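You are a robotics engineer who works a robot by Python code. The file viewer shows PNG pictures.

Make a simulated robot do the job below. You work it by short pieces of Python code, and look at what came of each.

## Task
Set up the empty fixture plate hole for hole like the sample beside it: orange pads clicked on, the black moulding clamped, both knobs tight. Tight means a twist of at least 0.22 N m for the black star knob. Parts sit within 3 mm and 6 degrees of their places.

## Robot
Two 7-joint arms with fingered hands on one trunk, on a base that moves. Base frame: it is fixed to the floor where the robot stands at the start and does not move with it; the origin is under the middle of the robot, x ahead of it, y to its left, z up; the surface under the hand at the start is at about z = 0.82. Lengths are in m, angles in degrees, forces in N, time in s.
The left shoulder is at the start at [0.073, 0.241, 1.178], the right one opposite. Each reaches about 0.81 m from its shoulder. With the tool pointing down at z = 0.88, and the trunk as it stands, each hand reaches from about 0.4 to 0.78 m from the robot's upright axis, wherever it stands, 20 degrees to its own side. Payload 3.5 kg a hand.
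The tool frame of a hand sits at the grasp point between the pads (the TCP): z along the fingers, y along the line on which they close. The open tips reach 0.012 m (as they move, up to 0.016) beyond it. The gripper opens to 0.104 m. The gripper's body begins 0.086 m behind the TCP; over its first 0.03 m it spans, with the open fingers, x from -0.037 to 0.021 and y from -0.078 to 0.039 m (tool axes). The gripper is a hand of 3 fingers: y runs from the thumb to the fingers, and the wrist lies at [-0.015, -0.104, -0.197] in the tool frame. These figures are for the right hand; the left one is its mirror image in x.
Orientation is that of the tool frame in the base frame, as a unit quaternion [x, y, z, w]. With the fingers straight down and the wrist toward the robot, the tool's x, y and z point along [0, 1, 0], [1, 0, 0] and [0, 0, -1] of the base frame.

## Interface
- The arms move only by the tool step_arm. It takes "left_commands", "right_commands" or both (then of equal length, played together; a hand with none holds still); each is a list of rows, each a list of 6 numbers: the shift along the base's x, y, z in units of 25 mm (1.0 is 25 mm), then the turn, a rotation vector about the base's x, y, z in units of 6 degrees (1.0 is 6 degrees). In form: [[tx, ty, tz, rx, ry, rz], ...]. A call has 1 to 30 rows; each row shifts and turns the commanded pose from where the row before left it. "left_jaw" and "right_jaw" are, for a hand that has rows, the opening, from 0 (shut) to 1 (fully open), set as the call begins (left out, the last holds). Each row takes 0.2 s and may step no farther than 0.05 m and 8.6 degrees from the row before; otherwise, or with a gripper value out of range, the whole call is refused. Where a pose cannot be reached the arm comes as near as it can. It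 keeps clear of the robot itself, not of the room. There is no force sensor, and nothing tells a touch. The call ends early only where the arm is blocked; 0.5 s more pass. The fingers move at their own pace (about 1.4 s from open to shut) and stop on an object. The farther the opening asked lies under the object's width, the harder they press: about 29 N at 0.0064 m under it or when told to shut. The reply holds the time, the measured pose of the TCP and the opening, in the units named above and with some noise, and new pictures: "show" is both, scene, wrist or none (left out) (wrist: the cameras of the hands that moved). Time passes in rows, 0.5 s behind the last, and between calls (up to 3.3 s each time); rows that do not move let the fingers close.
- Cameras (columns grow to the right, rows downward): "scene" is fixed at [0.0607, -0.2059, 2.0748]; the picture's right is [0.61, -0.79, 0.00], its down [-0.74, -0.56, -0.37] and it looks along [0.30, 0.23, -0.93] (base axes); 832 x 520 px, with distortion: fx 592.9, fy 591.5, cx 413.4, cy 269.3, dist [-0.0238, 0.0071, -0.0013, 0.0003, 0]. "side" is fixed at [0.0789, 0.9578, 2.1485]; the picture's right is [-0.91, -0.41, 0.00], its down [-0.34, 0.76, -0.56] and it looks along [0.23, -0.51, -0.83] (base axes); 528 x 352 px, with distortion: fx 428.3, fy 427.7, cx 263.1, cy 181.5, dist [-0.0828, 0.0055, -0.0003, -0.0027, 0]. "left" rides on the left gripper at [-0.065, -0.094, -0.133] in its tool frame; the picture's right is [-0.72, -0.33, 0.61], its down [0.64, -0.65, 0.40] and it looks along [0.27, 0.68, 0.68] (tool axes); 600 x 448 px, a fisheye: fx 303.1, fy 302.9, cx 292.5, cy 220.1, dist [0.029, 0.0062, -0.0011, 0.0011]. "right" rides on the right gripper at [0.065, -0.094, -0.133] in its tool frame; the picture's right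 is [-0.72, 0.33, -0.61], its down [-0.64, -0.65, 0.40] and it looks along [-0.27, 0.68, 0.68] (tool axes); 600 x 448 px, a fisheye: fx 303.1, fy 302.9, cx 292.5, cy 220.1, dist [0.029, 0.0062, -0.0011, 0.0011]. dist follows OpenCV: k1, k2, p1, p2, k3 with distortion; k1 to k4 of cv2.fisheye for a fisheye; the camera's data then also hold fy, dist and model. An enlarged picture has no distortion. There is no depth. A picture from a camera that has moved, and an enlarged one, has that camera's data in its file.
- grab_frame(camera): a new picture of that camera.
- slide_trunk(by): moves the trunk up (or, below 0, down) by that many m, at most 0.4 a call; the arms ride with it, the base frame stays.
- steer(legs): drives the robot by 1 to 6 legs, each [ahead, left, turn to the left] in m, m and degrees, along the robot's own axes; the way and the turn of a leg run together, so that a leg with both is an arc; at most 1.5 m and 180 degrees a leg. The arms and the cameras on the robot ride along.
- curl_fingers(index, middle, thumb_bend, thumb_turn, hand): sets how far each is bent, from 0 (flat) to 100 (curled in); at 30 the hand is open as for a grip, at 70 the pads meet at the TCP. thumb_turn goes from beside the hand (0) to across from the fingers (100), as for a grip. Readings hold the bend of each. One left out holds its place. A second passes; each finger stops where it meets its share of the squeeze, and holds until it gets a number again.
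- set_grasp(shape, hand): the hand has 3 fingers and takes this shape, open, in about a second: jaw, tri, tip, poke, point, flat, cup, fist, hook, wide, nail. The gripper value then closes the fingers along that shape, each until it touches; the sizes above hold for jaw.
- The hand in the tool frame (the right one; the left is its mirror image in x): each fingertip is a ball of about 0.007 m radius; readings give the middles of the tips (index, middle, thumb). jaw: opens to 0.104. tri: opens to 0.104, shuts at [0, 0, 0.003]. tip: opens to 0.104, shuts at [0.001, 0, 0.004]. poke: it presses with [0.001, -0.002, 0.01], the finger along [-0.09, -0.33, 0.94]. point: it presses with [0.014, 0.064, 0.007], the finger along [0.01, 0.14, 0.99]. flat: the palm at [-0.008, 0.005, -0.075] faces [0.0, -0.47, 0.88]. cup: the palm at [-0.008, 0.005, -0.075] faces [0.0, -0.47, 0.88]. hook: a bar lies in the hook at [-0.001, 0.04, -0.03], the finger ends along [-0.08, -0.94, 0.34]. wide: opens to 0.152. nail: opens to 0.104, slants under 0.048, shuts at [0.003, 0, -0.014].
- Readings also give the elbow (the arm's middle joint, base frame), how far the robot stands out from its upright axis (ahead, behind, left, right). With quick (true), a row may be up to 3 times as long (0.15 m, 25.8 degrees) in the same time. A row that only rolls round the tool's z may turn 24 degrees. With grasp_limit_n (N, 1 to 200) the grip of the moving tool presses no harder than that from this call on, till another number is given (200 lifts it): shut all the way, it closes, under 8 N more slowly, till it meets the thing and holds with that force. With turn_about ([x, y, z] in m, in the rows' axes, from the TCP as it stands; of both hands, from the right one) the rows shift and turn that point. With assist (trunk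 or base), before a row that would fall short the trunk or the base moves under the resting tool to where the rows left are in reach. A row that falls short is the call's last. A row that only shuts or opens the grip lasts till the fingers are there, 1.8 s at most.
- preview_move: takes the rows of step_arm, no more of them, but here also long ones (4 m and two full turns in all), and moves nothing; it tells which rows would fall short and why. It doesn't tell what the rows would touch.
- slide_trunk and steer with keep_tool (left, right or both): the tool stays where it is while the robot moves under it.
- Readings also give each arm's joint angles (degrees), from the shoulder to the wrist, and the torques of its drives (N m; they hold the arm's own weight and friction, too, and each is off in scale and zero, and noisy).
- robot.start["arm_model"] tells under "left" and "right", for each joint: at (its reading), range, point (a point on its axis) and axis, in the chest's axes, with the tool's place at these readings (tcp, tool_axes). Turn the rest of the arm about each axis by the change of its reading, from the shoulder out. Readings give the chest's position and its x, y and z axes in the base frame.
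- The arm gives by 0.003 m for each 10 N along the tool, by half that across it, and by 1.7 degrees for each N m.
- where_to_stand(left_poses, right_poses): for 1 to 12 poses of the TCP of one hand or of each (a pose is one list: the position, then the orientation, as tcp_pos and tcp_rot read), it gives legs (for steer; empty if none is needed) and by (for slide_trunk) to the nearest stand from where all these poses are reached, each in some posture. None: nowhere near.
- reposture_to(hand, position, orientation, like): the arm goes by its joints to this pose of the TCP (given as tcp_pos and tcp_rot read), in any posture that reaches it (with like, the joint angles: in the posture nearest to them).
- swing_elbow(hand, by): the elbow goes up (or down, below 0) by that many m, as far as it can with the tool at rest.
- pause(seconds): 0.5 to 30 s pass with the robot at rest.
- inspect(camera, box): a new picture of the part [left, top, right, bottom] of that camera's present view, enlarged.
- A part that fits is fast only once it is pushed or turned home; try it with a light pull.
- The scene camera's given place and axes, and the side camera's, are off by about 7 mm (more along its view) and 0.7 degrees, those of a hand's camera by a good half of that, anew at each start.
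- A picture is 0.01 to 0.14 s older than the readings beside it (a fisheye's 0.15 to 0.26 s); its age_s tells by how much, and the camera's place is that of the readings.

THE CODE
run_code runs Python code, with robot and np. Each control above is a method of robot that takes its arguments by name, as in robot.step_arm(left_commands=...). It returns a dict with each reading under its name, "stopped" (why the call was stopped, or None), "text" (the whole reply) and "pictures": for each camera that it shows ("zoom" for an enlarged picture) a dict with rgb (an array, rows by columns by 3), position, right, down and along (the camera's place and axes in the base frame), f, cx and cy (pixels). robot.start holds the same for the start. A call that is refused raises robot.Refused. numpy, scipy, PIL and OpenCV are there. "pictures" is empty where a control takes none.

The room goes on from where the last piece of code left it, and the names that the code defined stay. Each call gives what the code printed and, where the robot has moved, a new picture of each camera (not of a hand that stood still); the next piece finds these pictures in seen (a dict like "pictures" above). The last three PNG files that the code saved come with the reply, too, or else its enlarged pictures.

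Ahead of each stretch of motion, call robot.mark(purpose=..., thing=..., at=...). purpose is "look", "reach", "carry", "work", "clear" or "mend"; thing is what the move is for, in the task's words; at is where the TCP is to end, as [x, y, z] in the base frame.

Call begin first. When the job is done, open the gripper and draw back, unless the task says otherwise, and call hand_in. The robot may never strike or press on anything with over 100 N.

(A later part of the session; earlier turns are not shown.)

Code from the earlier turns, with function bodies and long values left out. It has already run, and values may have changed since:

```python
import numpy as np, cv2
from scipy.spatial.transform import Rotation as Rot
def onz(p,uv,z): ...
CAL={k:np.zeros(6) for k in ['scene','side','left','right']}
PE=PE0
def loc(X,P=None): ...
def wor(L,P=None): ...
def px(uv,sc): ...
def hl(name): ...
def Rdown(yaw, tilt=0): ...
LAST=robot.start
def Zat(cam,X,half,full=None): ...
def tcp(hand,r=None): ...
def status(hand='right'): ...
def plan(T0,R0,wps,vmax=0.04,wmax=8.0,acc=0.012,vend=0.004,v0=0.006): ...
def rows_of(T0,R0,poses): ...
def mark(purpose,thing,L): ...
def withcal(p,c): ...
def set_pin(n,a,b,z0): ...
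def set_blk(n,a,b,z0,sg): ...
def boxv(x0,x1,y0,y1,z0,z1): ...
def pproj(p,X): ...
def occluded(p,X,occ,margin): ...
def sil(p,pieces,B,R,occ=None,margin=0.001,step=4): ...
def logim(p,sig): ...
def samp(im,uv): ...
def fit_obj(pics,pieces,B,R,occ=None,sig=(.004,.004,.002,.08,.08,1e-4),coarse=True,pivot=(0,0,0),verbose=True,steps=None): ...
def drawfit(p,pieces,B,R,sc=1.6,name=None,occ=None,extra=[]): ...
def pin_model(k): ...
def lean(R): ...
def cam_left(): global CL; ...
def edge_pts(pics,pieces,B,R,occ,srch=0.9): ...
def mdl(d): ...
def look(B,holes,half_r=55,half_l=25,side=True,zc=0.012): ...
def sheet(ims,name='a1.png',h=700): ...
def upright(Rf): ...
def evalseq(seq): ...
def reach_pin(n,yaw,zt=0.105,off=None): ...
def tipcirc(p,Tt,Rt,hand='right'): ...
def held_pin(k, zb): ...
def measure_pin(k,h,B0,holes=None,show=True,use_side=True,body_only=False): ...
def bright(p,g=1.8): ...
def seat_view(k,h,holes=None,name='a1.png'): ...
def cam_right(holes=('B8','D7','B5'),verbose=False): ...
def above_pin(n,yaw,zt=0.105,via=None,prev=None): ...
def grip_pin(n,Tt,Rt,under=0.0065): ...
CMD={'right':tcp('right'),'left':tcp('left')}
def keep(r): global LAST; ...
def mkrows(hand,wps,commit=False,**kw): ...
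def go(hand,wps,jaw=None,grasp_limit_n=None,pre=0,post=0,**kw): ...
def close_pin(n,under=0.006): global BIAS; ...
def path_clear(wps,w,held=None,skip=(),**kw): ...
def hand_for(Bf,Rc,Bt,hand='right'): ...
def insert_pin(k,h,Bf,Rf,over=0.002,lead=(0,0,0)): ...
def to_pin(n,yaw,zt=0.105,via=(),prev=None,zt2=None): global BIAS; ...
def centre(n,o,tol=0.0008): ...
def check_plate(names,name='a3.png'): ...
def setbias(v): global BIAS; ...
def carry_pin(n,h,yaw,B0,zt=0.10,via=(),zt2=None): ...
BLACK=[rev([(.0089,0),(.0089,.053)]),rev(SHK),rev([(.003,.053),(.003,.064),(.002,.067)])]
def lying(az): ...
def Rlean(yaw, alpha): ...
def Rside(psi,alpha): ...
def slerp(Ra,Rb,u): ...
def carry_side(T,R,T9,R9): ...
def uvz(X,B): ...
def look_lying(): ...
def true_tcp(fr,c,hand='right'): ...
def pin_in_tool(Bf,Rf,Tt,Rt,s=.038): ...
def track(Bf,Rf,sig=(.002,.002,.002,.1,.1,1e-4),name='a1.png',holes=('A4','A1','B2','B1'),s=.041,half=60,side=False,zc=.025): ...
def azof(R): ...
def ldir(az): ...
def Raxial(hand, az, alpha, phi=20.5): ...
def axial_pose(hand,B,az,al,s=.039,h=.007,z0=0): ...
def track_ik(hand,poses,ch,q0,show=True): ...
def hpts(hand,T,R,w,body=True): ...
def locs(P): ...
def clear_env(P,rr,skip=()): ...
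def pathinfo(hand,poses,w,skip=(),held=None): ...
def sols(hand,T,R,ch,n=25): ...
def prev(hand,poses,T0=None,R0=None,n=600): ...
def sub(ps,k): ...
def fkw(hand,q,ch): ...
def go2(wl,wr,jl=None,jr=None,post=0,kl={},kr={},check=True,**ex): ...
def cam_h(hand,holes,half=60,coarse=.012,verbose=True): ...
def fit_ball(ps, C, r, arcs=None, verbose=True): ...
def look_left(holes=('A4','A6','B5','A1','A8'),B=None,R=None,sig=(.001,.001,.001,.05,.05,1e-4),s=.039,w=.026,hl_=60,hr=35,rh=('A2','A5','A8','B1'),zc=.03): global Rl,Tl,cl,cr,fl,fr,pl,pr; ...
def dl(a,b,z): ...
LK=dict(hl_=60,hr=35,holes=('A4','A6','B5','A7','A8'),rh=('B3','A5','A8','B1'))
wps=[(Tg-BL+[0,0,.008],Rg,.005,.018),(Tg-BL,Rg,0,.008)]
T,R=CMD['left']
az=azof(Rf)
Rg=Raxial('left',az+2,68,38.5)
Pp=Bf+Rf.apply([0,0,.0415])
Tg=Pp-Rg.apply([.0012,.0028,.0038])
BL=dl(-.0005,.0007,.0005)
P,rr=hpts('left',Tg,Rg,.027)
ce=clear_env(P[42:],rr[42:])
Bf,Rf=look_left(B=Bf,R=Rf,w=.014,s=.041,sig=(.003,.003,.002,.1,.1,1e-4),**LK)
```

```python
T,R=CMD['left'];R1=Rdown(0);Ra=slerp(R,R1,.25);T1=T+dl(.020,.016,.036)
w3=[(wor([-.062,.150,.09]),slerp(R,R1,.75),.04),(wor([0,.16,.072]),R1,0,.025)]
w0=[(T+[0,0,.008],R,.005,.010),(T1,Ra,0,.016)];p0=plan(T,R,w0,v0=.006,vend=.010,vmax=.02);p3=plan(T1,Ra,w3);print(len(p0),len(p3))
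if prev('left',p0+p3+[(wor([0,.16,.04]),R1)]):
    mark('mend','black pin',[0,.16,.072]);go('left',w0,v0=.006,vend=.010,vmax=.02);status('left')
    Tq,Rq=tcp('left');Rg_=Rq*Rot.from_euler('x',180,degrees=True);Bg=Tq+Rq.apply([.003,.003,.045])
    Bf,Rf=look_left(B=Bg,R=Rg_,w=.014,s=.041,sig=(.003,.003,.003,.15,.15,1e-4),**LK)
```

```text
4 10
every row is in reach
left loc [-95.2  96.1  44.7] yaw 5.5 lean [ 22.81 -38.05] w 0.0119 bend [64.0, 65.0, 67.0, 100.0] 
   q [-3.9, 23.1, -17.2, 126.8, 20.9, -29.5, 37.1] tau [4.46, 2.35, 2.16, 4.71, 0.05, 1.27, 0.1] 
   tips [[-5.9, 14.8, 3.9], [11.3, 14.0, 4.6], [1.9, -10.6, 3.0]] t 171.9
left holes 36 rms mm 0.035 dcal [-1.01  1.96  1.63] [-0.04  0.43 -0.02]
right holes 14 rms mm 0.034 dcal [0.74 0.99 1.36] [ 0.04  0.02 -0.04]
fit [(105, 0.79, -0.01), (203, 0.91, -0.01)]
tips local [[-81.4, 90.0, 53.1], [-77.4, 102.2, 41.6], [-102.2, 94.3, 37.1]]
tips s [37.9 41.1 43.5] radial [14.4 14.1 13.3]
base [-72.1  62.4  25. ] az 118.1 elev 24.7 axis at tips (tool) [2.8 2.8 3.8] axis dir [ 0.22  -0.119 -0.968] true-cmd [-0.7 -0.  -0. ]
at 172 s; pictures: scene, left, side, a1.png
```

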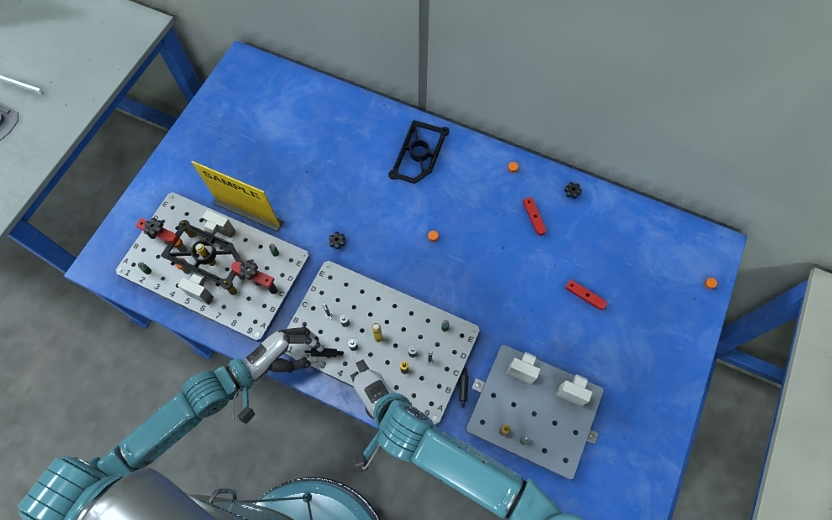

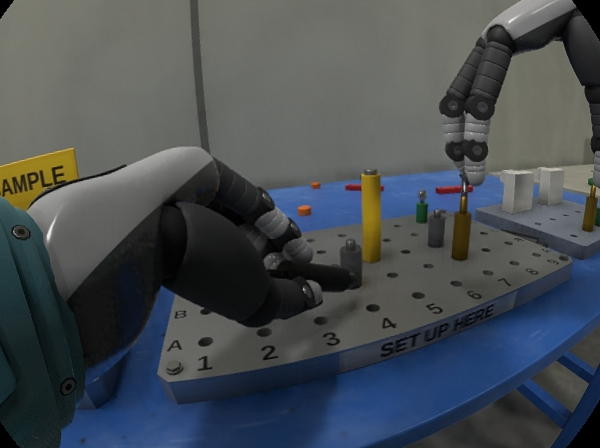

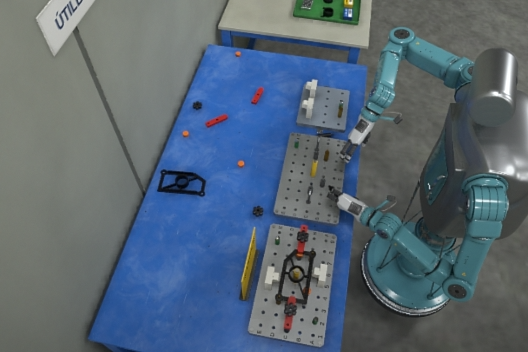

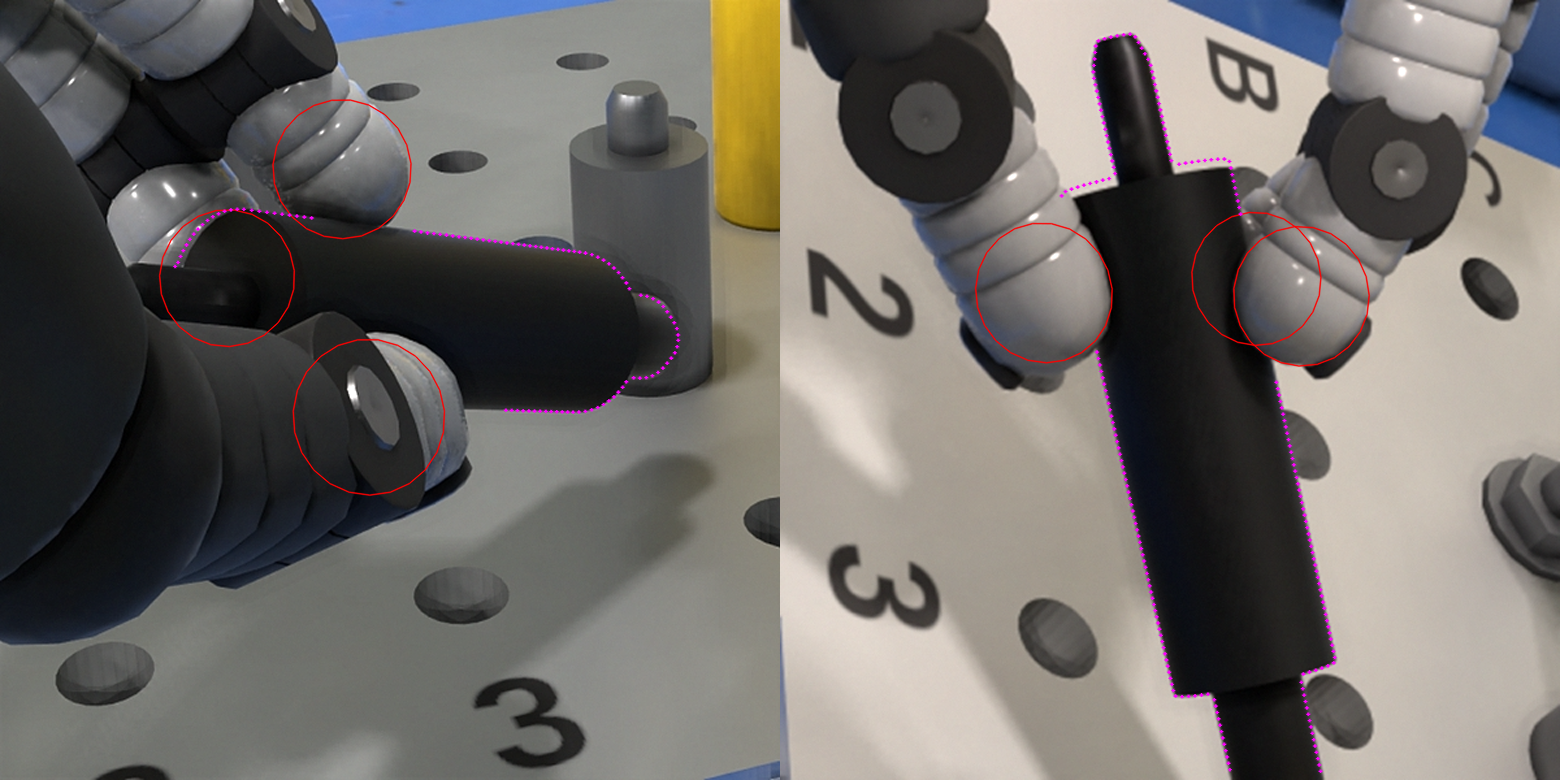

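```python
T,R=CMD['left'];ax=np.array([.13,-.07,-.989]);ax/=np.linalg.norm(ax)
R1=Rdown(0);v=R1.apply(ax);k=np.cross(v,[0,0,1]);R1=Rot.from_rotvec(k/np.linalg.norm(k)*np.arcsin(np.linalg.norm(k)))*R1
B0=np.array([.0028,.0028,.0038])-ax*.0415
Tg=wor(hl('C1')+[0,0,.026])-R1.apply(B0)
w3=[(wor([-.065,.160,.088]),slerp(R,R1,.7),.04),(Tg+[0,0,.008],R1,.006,.025),(Tg,R1,0,.01)]
hp=(np.array([B0+ax*s for s in np.linspace(-.012,.053,7)]),np.r_[.005,np.full(6,.009)])
p3=plan(T,R,w3,v0=.01);pathinfo('left',p3,.016,held=hp)
if prev('left',p3+[(Tg-[0,0,.028],R1)]):
    mark('carry','black pin',loc(Tg));go('left',w3,v0=.01,post=2);status('left')
    Bf,Rf=look_left(B=wor(hl('C1')+[0,0,.026]),R=Rot.identity(),w=.014,s=.041,sig=(.003,.003,.003,.12,.12,1e-4),hl_=60,hr=28,holes=('A1','B1','B3','A3','D2'),rh=('B1','A2','A5','A8'),zc=.02)
    print('base-hole',((loc(Bf)-hl('C1'))*1000).round(1),'lean',lean(Rf).round(1))
```

```text
parts [51, 47, 44, 42, 42, 41, 33, 23, 19, 22, 22] studC2
env [30, 36, 44, 53, 62, 58, 56, 56, 57, 58, 58] plate:36
held [11, 12, 14, 17, 21, 25, 25, 22, 19, 17, 9] plate:0
every row is in reach
left loc [ -3.3 156.   71.4] yaw 0.3 lean [-4.02  7.18] w 0.0118 bend [64.0, 65.0, 67.0, 100.0] 
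   q [48.8, 16.6, -35.0, 105.4, 13.2, -104.9, 33.1] tau [12.84, 1.45, 3.86, 3.4, -0.41, 0.64, 0.11] 
   tips [[-5.9, 14.8, 3.9], [11.3, 14.0, 4.6], [1.9, -10.6, 3.0]] t 174.6
left holes 17 rms mm 0.029 dcal [ 1.08 -1.32 -0.47] [-0.18 -0.01  0.03]
right holes 22 rms mm 0.047 dcal [0.03 0.39 1.06] [ 0.    0.08 -0.09]
fit [(120, 0.84, -0.03), (184, 0.8, 0.04)]
tips local [[11.5, 151.0, 66.5], [10.6, 168.1, 68.0], [-13.8, 158.3, 70.2]]
tips s [38.3 41.8 43.8] radial [14.2 13.9 13.6]
base [  1.3 155.   27.1] az 109.4 elev 83.5 axis at tips (tool) [2.8 3.1 3.8] axis dir [ 0.233 -0.108 -0.966] true-cmd [-0.5 -0.6  1.1]
base-hole [ 1.3 -5.  27.1] lean [-2.2  6.1]
at 175 s; pictures: scene, left, side, a1.png
```

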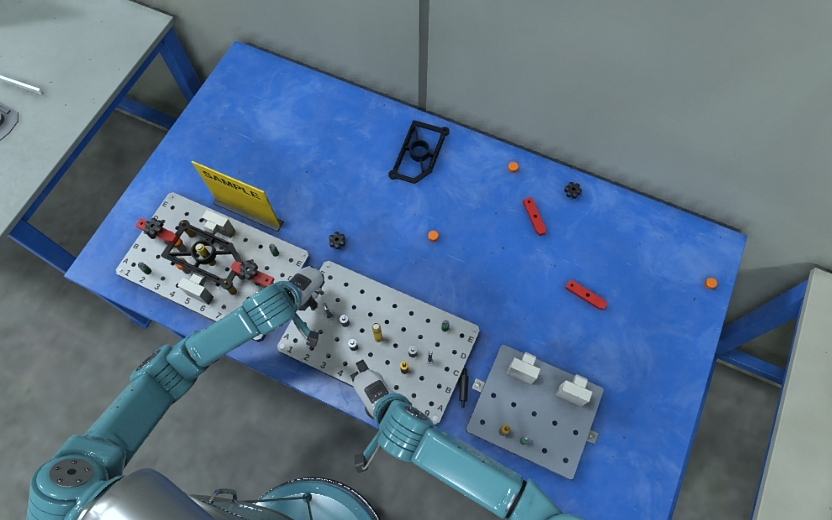

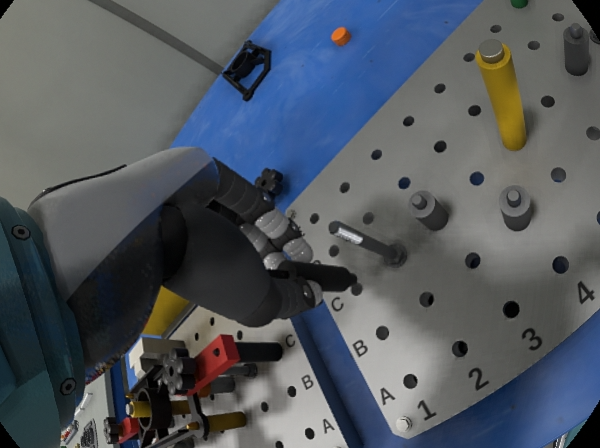

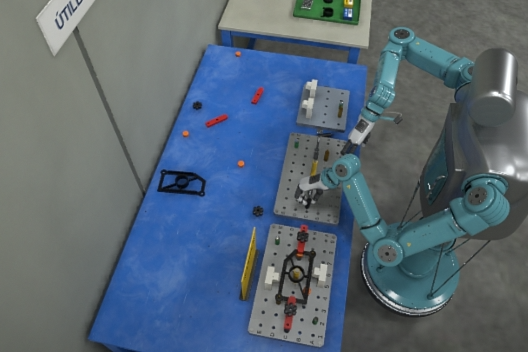

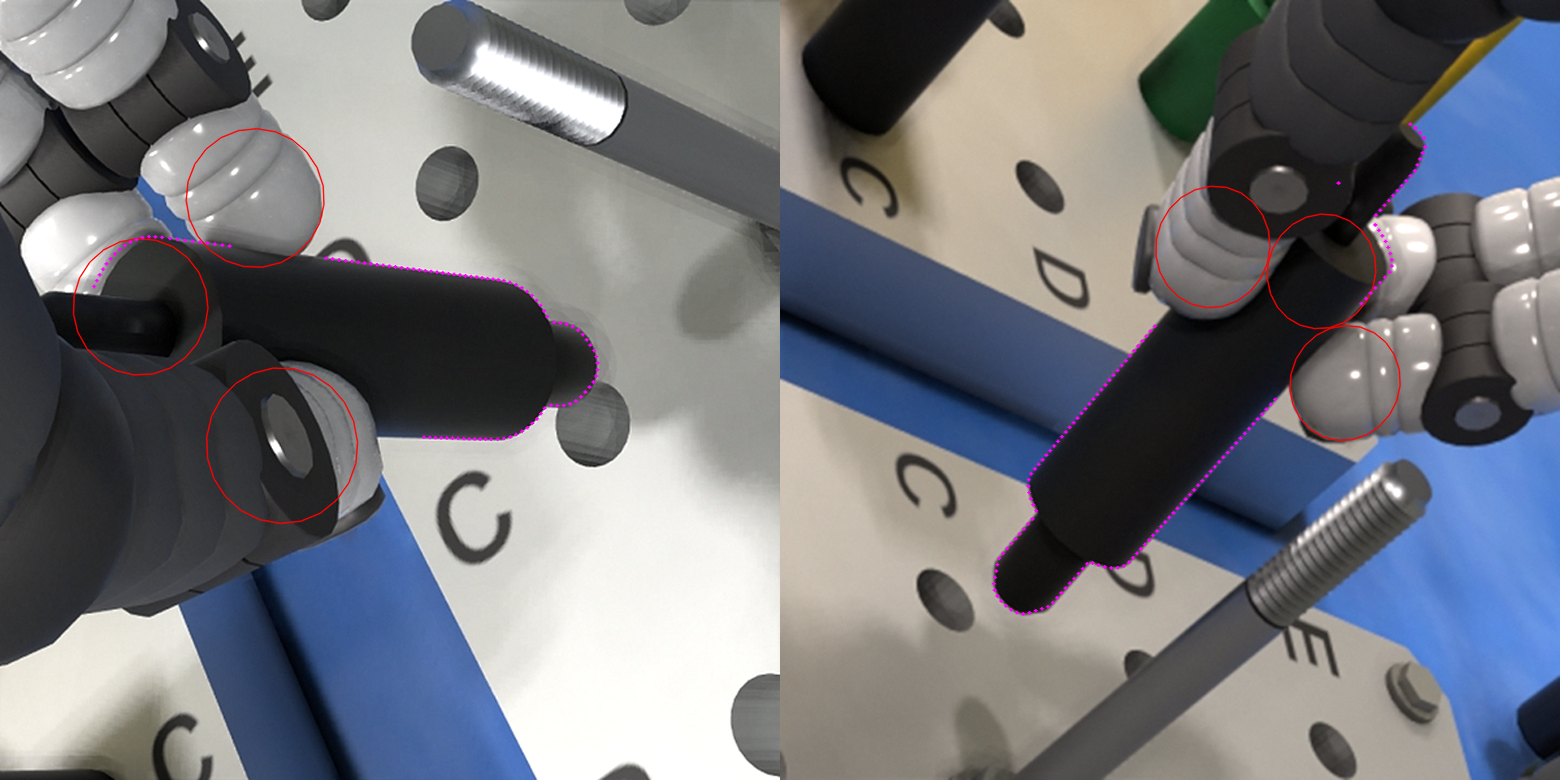

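```python
def insert_h(hand,name,H,Bf,Rf,over=.002,Rc=None,z1=.0195,go_=True):
    Rc=upright(Rf) if Rc is None else Rc;z=Bf[2]-H[2]
    Ta,Ra=hand_for(Bf,Rc,H+[0,0,min(z,z1)],hand);Tb,Rb=hand_for(Bf,Rc,H+[0,0,-over],hand)
    wps=[(Ta,Ra,0.0,0.005),(Ta+[0,0,-.007],Ra,0,0.0036),(Tb,Rb,0,0.006)]
    kw=dict(v0=0.004,vend=0.003,vmax=.012,wmax=8)
    ps=plan(*CMD[hand],wps,**kw);pathinfo(hand,ps,.016)
    if prev(hand,ps) and go_:
        mark('carry',name,loc(Tb));go(hand,wps,post=1,**kw);status(hand)
insert_h('left','black pin',wor(hl('C1')),Bf,Rf)
Bf,Rf=look_left(B=wor(hl('C1')+[0,0,.001]),R=Rot.identity(),w=.014,s=.02,sig=(.002,.002,.004,.05,.05,1e-4),hl_=60,hr=28,holes=('A1','B1','B3','A3','D2'),rh=('B1','A2','A5','A8'),zc=.02)
```

```text
parts [23, 23, 23, 23, 23, 23, 20] studC2
env [54, 50, 47, 44, 39, 33, 28] plate:0
every row is in reach
left loc [ -2.5 156.8  45.1] yaw 1.0 lean [-6.27 13.19] w 0.0119 bend [65.0, 65.0, 67.0, 100.0] 
   q [49.4, 15.4, -39.8, 100.2, 9.3, -104.6, 32.4] tau [11.33, 1.08, 3.23, 2.49, -0.21, 0.43, 0.09] 
   tips [[-5.9, 14.8, 3.9], [11.3, 14.0, 4.6], [1.9, -10.6, 3.0]] t 176.3
left holes 11 rms mm 0.021 dcal [ 0.18  0.05 -0.11] [-0.22  0.2   0.15]
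right holes 20 rms mm 0.017 dcal [0.73 0.83 1.38] [ 0.02 -0.02 -0.04]
fit [(101, 0.74, -0.06), (139, 0.66, -0.02)]
tips local [[12.0, 152.0, 38.7], [11.2, 168.8, 42.0], [-13.1, 158.8, 44.2]]
tips s [38.7 41.9 44.4] radial [14.3 14.6 13. ]
base [  0.3 160.1  -0.1] az -134.3 elev 89.1 axis at tips (tool) [2.3 2.6 3.8] axis dir [ 0.22  -0.123 -0.968] true-cmd [-0.  -0.5  3.4]
at 176 s; pictures: scene, left, side, a1.png
```

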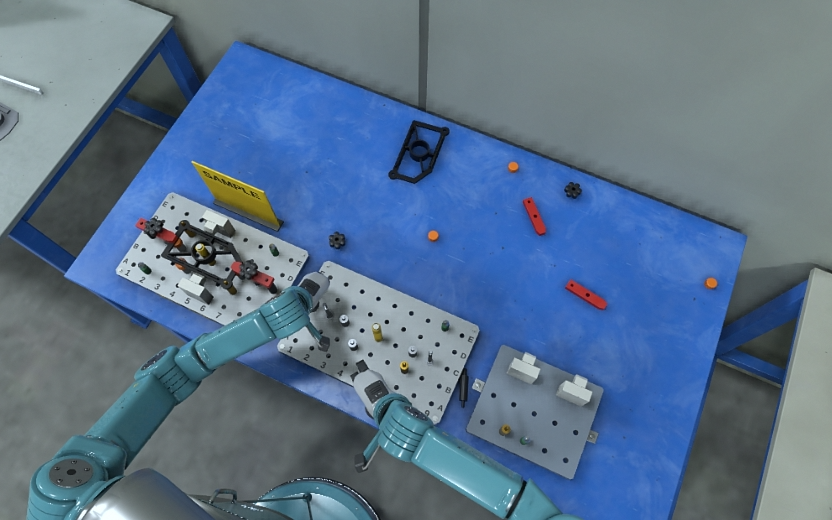

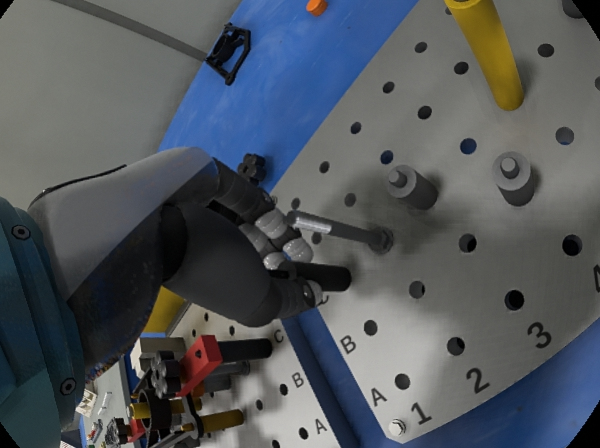

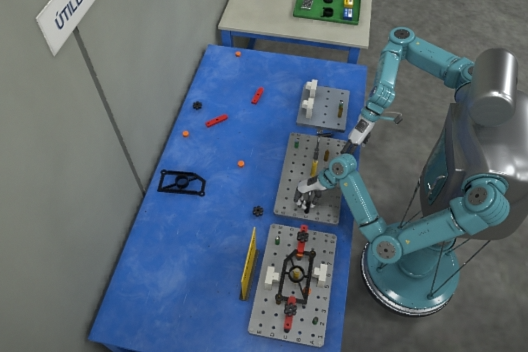

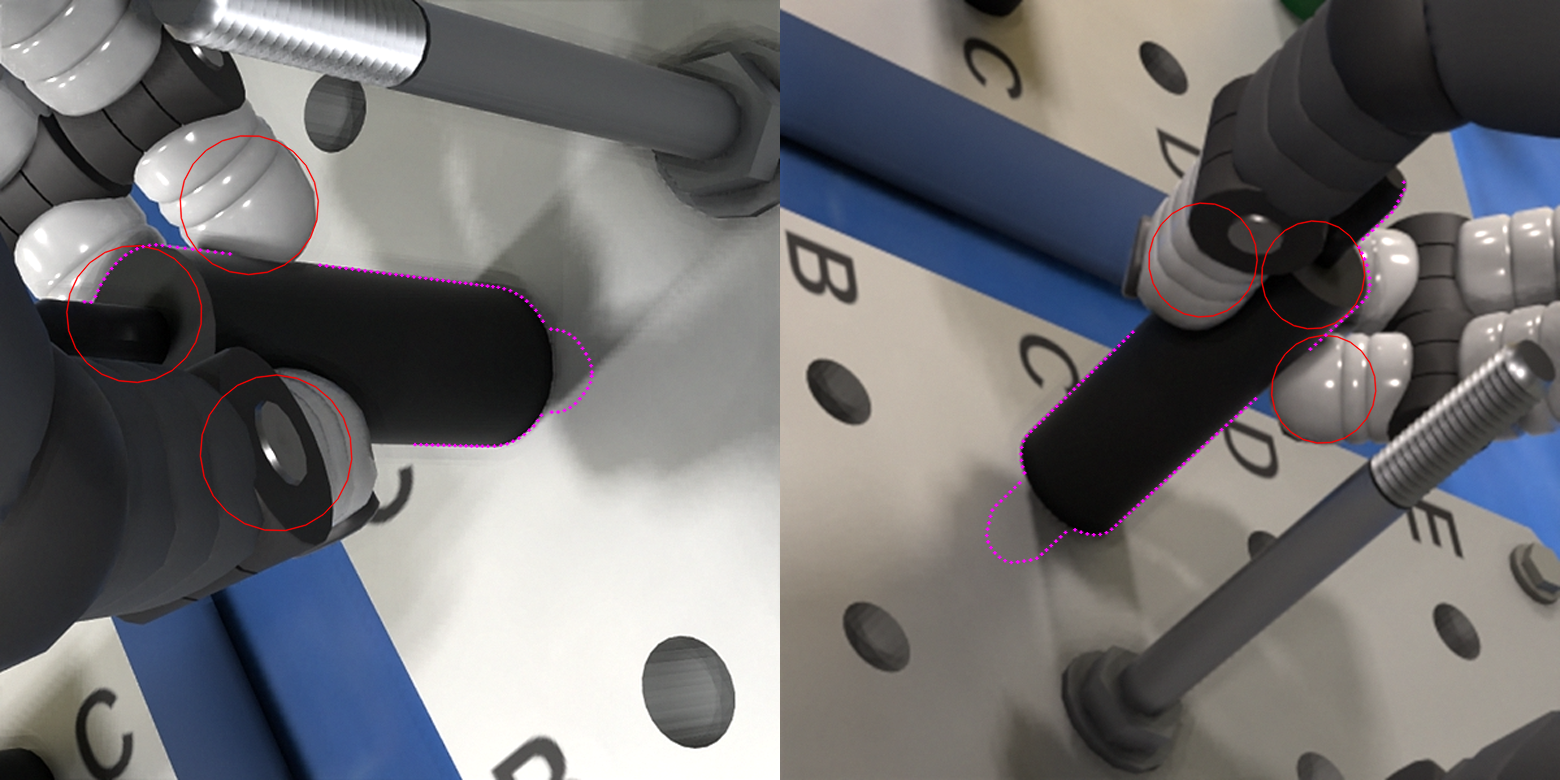

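```python
set_pin('black2',0,.16,0)
T,R=CMD['left']
wl=[(T+[0,0,.001],R,0,.0008),(T+[0,0,.05],R,.02,.02),(wor([-.05,.15,.115]),Rdown(-12),.04),(wor([-.15,.05,.11]),Rdown(-45),0)]
TH=np.array([0,-.050,.0025]);Rp=Rdown(0,18)
Ts=wor([.031,-.209,.018])-Rp.apply(TH)
wr=[(wor([-.10,-.15,.115]),Rdown(30,6),.06),(Ts+[0,0,.035],Rp,.025),(Ts,Rp,0,.02)]
pl_=plan(*CMD['left'],wl,v0=.0008);pr_=plan(*CMD['right'],wr);pathinfo('left',pl_,.028,skip=['black2']);pathinfo('right',pr_,.085)
pp=plan(Ts,Rp,[(Ts-[0,0,.028],Rp,0),(Ts+dl(-.15,0,-.028),Rp,0)]);pathinfo('right',pp,.085);prev('right',pr_+pp)
```

```text
parts [23, 24, 26, 25, 20, 27, 41, 53, 80, 88, 95, 99] studC2
env [28, 32, 48, 59, 63, 70, 85, 101, 100, 99, 99, 99] plate:0
parts [67, 55, 45, 49, 37, 25, 42, 62, 70, 62, 61, 60] studC8
env [90, 93, 98, 98, 91, 82, 72, 62, 53, 40, 24, 17] plate:36
parts [54, 44, 47, 45, 47, 59, 69, 72] blk1
env [11, 1, 1, 1, 1, 1, 1, 1] table:36
every row is in reach
at 176 s; pictures: scene, side
```

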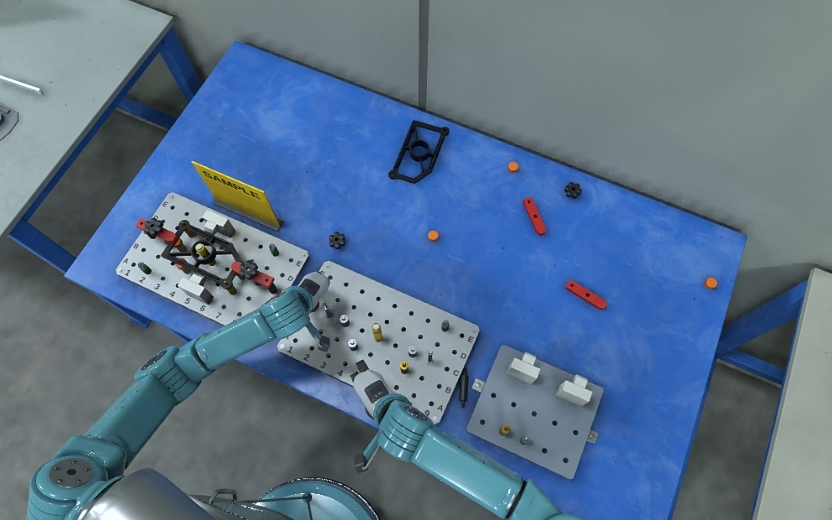

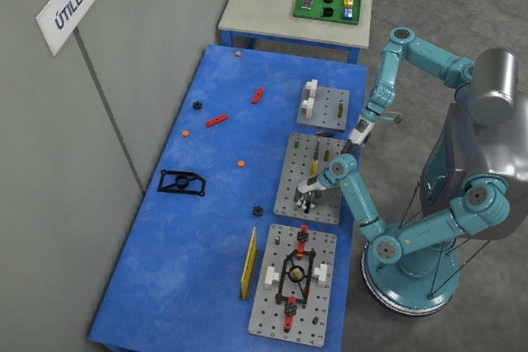

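```python
def go2(wl,wr,jl=None,jr=None,post=0,kl={},kr={},check=True,prel=0,prer=0,**ex):
    pl=plan(*CMD['left'],wl,**kl);pr=plan(*CMD['right'],wr,**kr)
    rl=[[0.]*6]*prel+rows_of(*CMD['left'],pl);rr=[[0.]*6]*prer+rows_of(*CMD['right'],pr);N=max(len(rl),len(rr))
    rl=rl+[[0.]*6]*(N-len(rl)+post);rr=rr+[[0.]*6]*(N-len(rr)+post);assert len(rl)<=30,len(rl)
    if check:
        t=robot.preview_move(left_commands=rl,right_commands=rr)['text'];assert t.startswith('every row'),t
    a=dict(left_commands=rl,right_commands=rr,**ex)
    if jl is not None:a['left_jaw']=float(jl)
    if jr is not None:a['right_jaw']=float(jr)
    CMD['left']=pl[-1];CMD['right']=pr[-1]
    return keep(robot.step_arm(**a))
mark('mend','black pin',loc(Ts))
go2(wl,wr,jl=.028/.104,kl=dict(v0=.0008),prel=1,post=1);status('left');status('right')
fr,cr,Tr,Rr=cam_h('right',['B8','A9','B7','D8']);fl,cl,Tl,Rl=cam_h('left',['A6','A8','B6','A4'])
print('true-cmd',(loc(Tr)-loc(CMD['right'][0]))*1000,'thumb',loc(Tr+Rr.apply(LAST['right_fingertips'][2]))*1000)
B1=wor([.0042,-.1995,-.0111]);R1p=lying(200.2);C=B1+R1p.apply([0,0,.025])
pr=withcal(Zat('right',C,90,fr),cr);pl=withcal(Zat('left',C,35,fl),cl);psc=withcal(Zat('scene',C,70),CAL['scene'])
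occ=hpts('right',Tr,Rr,.085)
B1,R1p,_=fit_obj([pr,psc],BLACK,B1,R1p,occ,sig=(.001,.001,.0003,.03,.005,1e-4),pivot=(0,0,.025));print(loc(B1)*1000,azof(R1p)%360)
sheet([drawfit(bright(p,1.4),BLACK,B1,R1p,1.3,None,occ,tipcirc(p,Tr,Rr)) for p in (pr,pl)],'a1.png',h=780)
```

```text
left loc [-151.1   51.6  110. ] yaw -45.1 lean [-0.03  0.11] w 0.0265 bend [59.0, 59.0, 60.0, 100.0] 
   q [45.8, 21.4, -41.2, 133.3, 40.7, -101.6, 22.9] tau [10.03, 1.11, 4.29, 1.57, -0.12, 0.7, 0.03] 
   tips [[-6.2, 20.6, 4.2], [11.0, 22.5, 3.5], [-0.3, -21.9, 3.0]] t 179.5
right loc [  76.8 -208.5   34. ] yaw 0.2 lean [17.78 -0.06] w 0.0851 bend [38.0, 38.0, 37.0, 99.0] 
   q [76.3, 44.8, -88.0, 99.1, 17.3, -55.8, 78.3] tau [12.63, 1.06, 4.01, 1.78, -0.58, 0.05, -0.17] 
   tips [[5.6, 47.9, 3.9], [-10.9, 49.1, 3.8], [0.0, -50.0, 2.5]] t 179.5
right holes 8 rms mm 0.015 dcal [1.13 0.09 0.05] [0.01 0.02 0.03]
left holes 17 rms mm 0.040 dcal [-0.69 -0.39  0.2 ] [-0.35  0.05 -0.22]
true-cmd [ 0.2827 -0.1371 -1.2402] thumb [  31.2517 -209.342    16.8426]
fit [(192, 0.71, -0.0), None]
[   4.1521 -199.2149  -10.8328] 200.1532286174462
at 179 s; pictures: scene, right, left, side, a1.png
```

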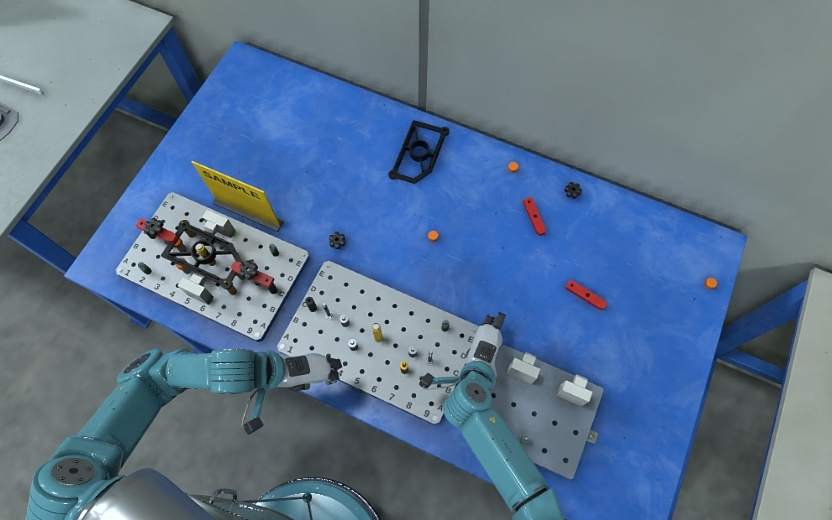

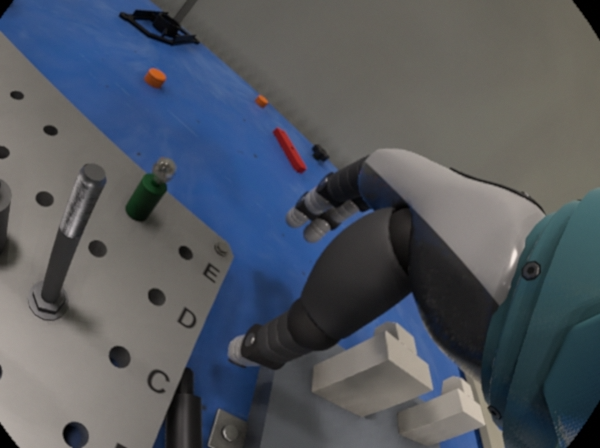

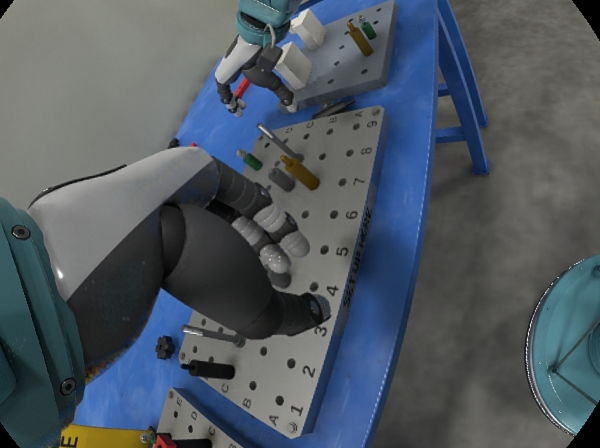

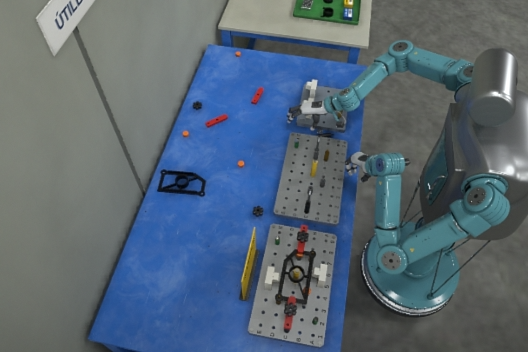

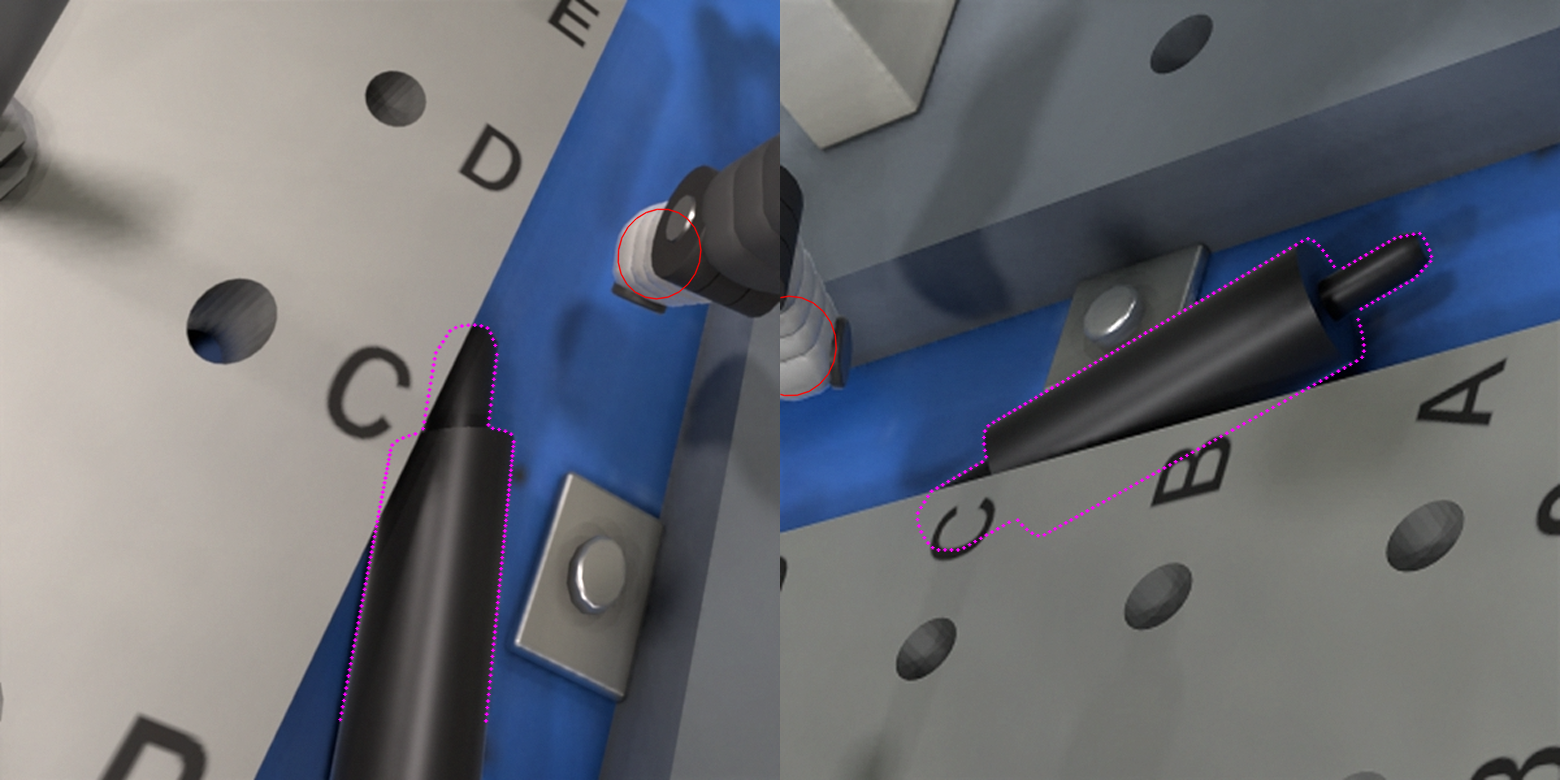

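```python
T,R=CMD['right'];T1=T+dl(-.002,0,-.026);T2_=T1+dl(-.113,0,0)
mark('mend','black pin',loc(T2_))
go('right',[(T1,R,.006,.010),(T2_,R,0,.016)],v0=.006,vend=.005,post=1);status('right')
def look_pin1(B,R,sig=(.006,.006,.0003,.2,.005,1e-4),w=.085,rh=('A9','A8','B9'),hr=90,hl_=35,s=.025,zc=.025,lh=('A6','A8','B6','A4'),cams='rl'):
    global fl,cl,Tl,Rl,fr,cr,Tr,Rr,pl,pr
    fr,cr,Tr,Rr=cam_h('right',rh);fl,cl,Tl,Rl=cam_h('left',lh);C=B+R.apply([0,0,zc])
    pr=withcal(Zat('right',C,hr,fr),cr);pl=withcal(Zat('left',C,hl_,fl),cl);psd=withcal(Zat('side',C,44),CAL['side'])
    occ=hpts('right',Tr,Rr,w,False);ps=[dict(r=pr,l=pl,s=psd)[c] for c in cams]
    Bf,Rf,_=fit_obj(ps,BLACK,B,R,occ,sig=sig,pivot=(0,0,s))
    tp=Tr+Rr.apply(LAST['right_fingertips']);q=Rf.inv().apply(tp-Bf)
    print('tips local',(locs(tp)*1000).round(1).tolist());print('tips s',(q[:,2]*1000).round(1),'radial',(np.hypot(q[:,0],q[:,1])*1000).round(1))
    ax=Rr.inv().apply(Rf.apply([0,0,1]));b=Rr.inv().apply(Bf-Tr);g=b+ax*(.0038-b[2])/ax[2]
    print('base',(loc(Bf)*1000).round(1),'az %.1f elev %.1f'%(azof(Rf)%360,np.degrees(np.arcsin(Rf.apply([0,0,1])[2]))),'axis at tips (tool)',(g*1000).round(1),'axis dir',ax.round(3),'true-cmd',((loc(Tr)-loc(CMD['right'][0]))*1000).round(1))
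    sheet([drawfit(bright(p,1.4),BLACK,Bf,Rf,1.3,None,occ,tipcirc(p,Tr,Rr)) for p in (pr,pl)],'a1.png',h=780)
    return Bf,Rf
Bf,Rf=look_pin1(B1+dl(-.104,0,0),lying(192))
```

```text
right loc [ -37.9 -210.3    8.8] yaw 0.2 lean [17.78 -0.06] w 0.0851 bend [38.0, 38.0, 37.0, 99.0] 
   q [66.0, 55.3, -89.2, 123.2, 3.3, -67.8, 88.0] tau [9.78, 1.72, 3.04, 2.4, -0.65, 0.02, -0.18] 
   tips [[5.6, 47.9, 3.9], [-10.9, 49.1, 3.8], [-0.6, -48.8, 3.0]] t 181.9
right holes 7 rms mm 0.004 dcal [-0.72 -0.78  1.89] [ 0.1  -0.01 -0.02]
left holes 17 rms mm 0.030 dcal [-0.84  0.53  0.69] [-0.11  0.1  -0.03]
fit [(234, 0.75, -0.05), (262, 0.71, -0.02)]
tips local [[9.7, -204.0, 21.2], [10.9, -220.5, 21.7], [-82.5, -210.7, -7.8]]
tips s [-100.6  -98.8   -8.6] radial [39.2 51.  13.4]
base [ -93.4 -199.4  -10.8] az 190.4 elev -0.2 axis at tips (tool) [ 11.5 -55.9   3.8] axis dir [-0.177 -0.937 -0.3  ] true-cmd [ 0.2 -0.9  0.3]
at 182 s; pictures: scene, right, side, a1.png
```

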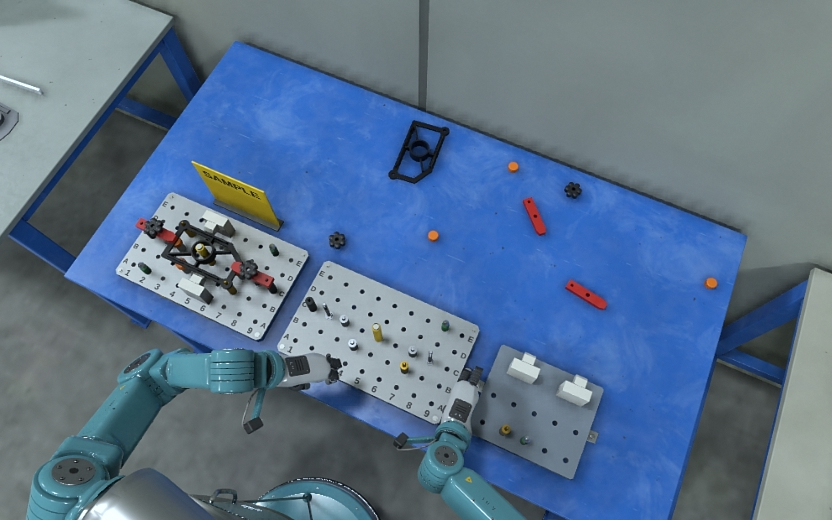

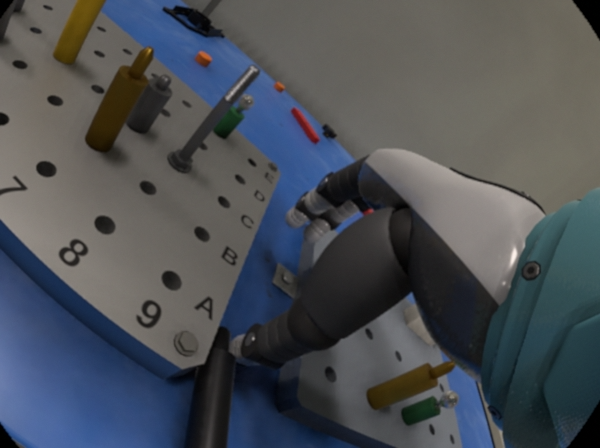

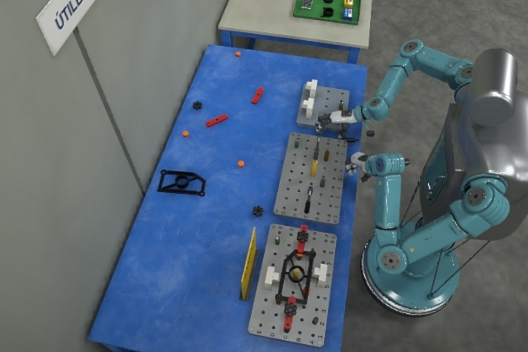

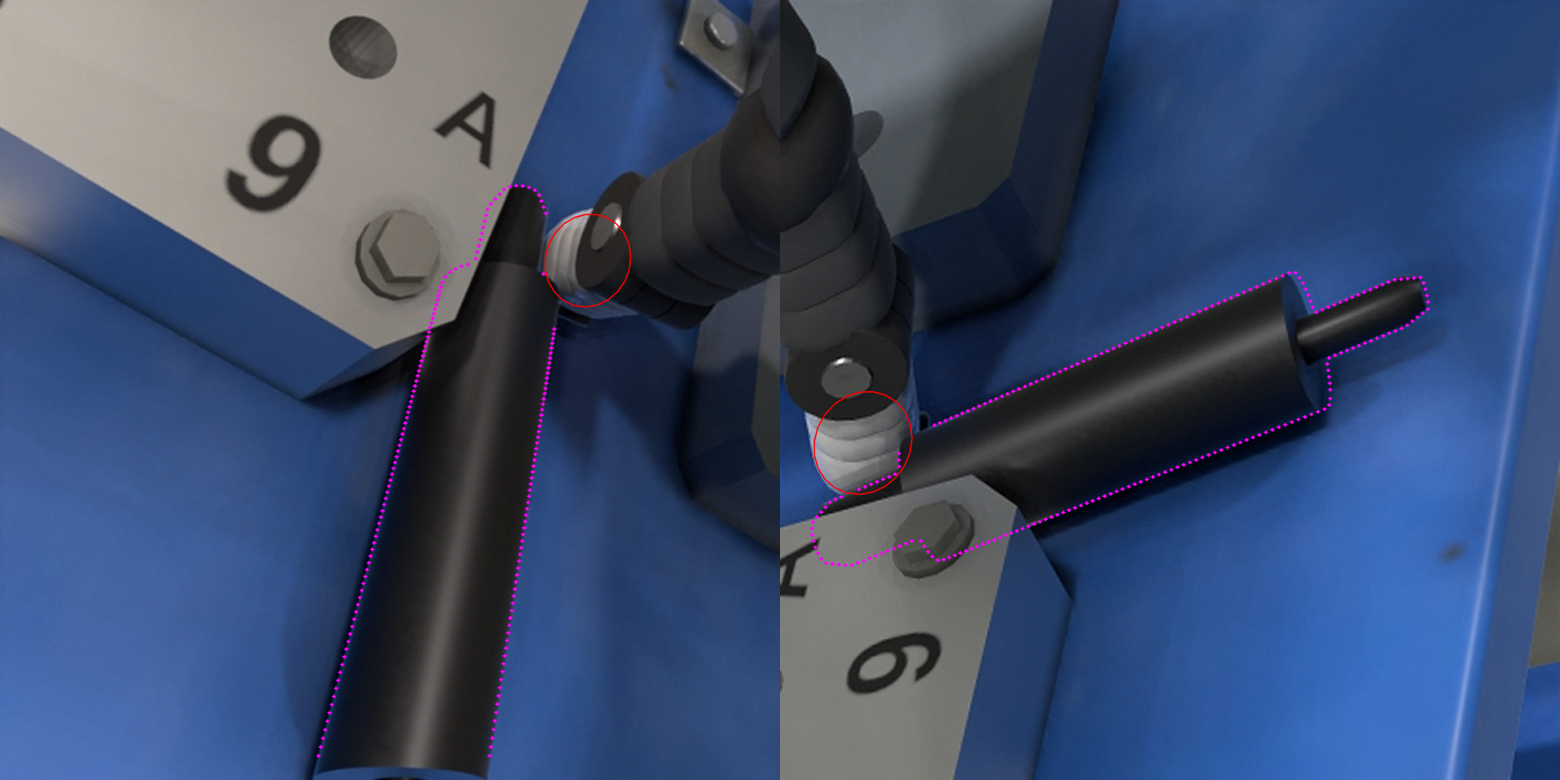

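```python
for uv in [(1522-780,200),(1478-780,600),(1556-780,250),(1500-780,650)]:print((loc(np.ravel(onz(pl,px(uv,1.3),PE[2]-.02)))*1000).round(1))
T,R=CMD['right'];T1=T+dl(-.037,.0025,-.001)
mark('mend','black pin',loc(T1));go('right',[(T1,R,0,.009)],v0=.005,vend=.003,post=1);status('right')
Bf,Rf=look_pin1(Bf+dl(-.037,.001,0),lying(188),sig=(.004,.004,.0003,.15,.005,1e-4))
```

```text
[-166.2 -233.2  -20. ]
[-168.9 -167.2  -20. ]
[-171.5 -222.4  -20. ]
[-172.5 -158.7  -20. ]
right loc [ -73.3 -206.3    9.4] yaw 0.2 lean [17.78 -0.06] w 0.0852 bend [38.0, 38.0, 37.0, 98.0] 
   q [63.9, 57.4, -91.3, 130.0, -0.7, -72.5, 90.6] tau [8.33, 2.42, 2.75, 2.64, -0.73, 0.02, -0.13] 
   tips [[5.6, 47.9, 3.9], [-10.9, 49.1, 3.8], [-0.9, -50.5, 2.4]] t 183.6
right holes 11 rms mm 0.030 dcal [ 0.86 -0.85  1.66] [ 0.04  0.03 -0.1 ]
left holes 17 rms mm 0.031 dcal [-1.02  0.6   0.93] [-0.12  0.11 -0.03]
fit [(280, 0.92, -0.02), (347, 0.9, -0.01)]
tips local [[-26.4, -201.0, 19.8], [-25.2, -217.5, 20.3], [-120.5, -208.0, -8.9]]
tips s [-100.3  -98.2   -6.7] radial [40.3 52.7 14.5]
base [-129.8 -195.2  -11.1] az 191.4 elev -0.1 axis at tips (tool) [ 13.4 -53.    3.8] axis dir [-0.193 -0.935 -0.299] true-cmd [ 1.1 -0.4  0. ]
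at 184 s; pictures: scene, right, side, a1.png
```

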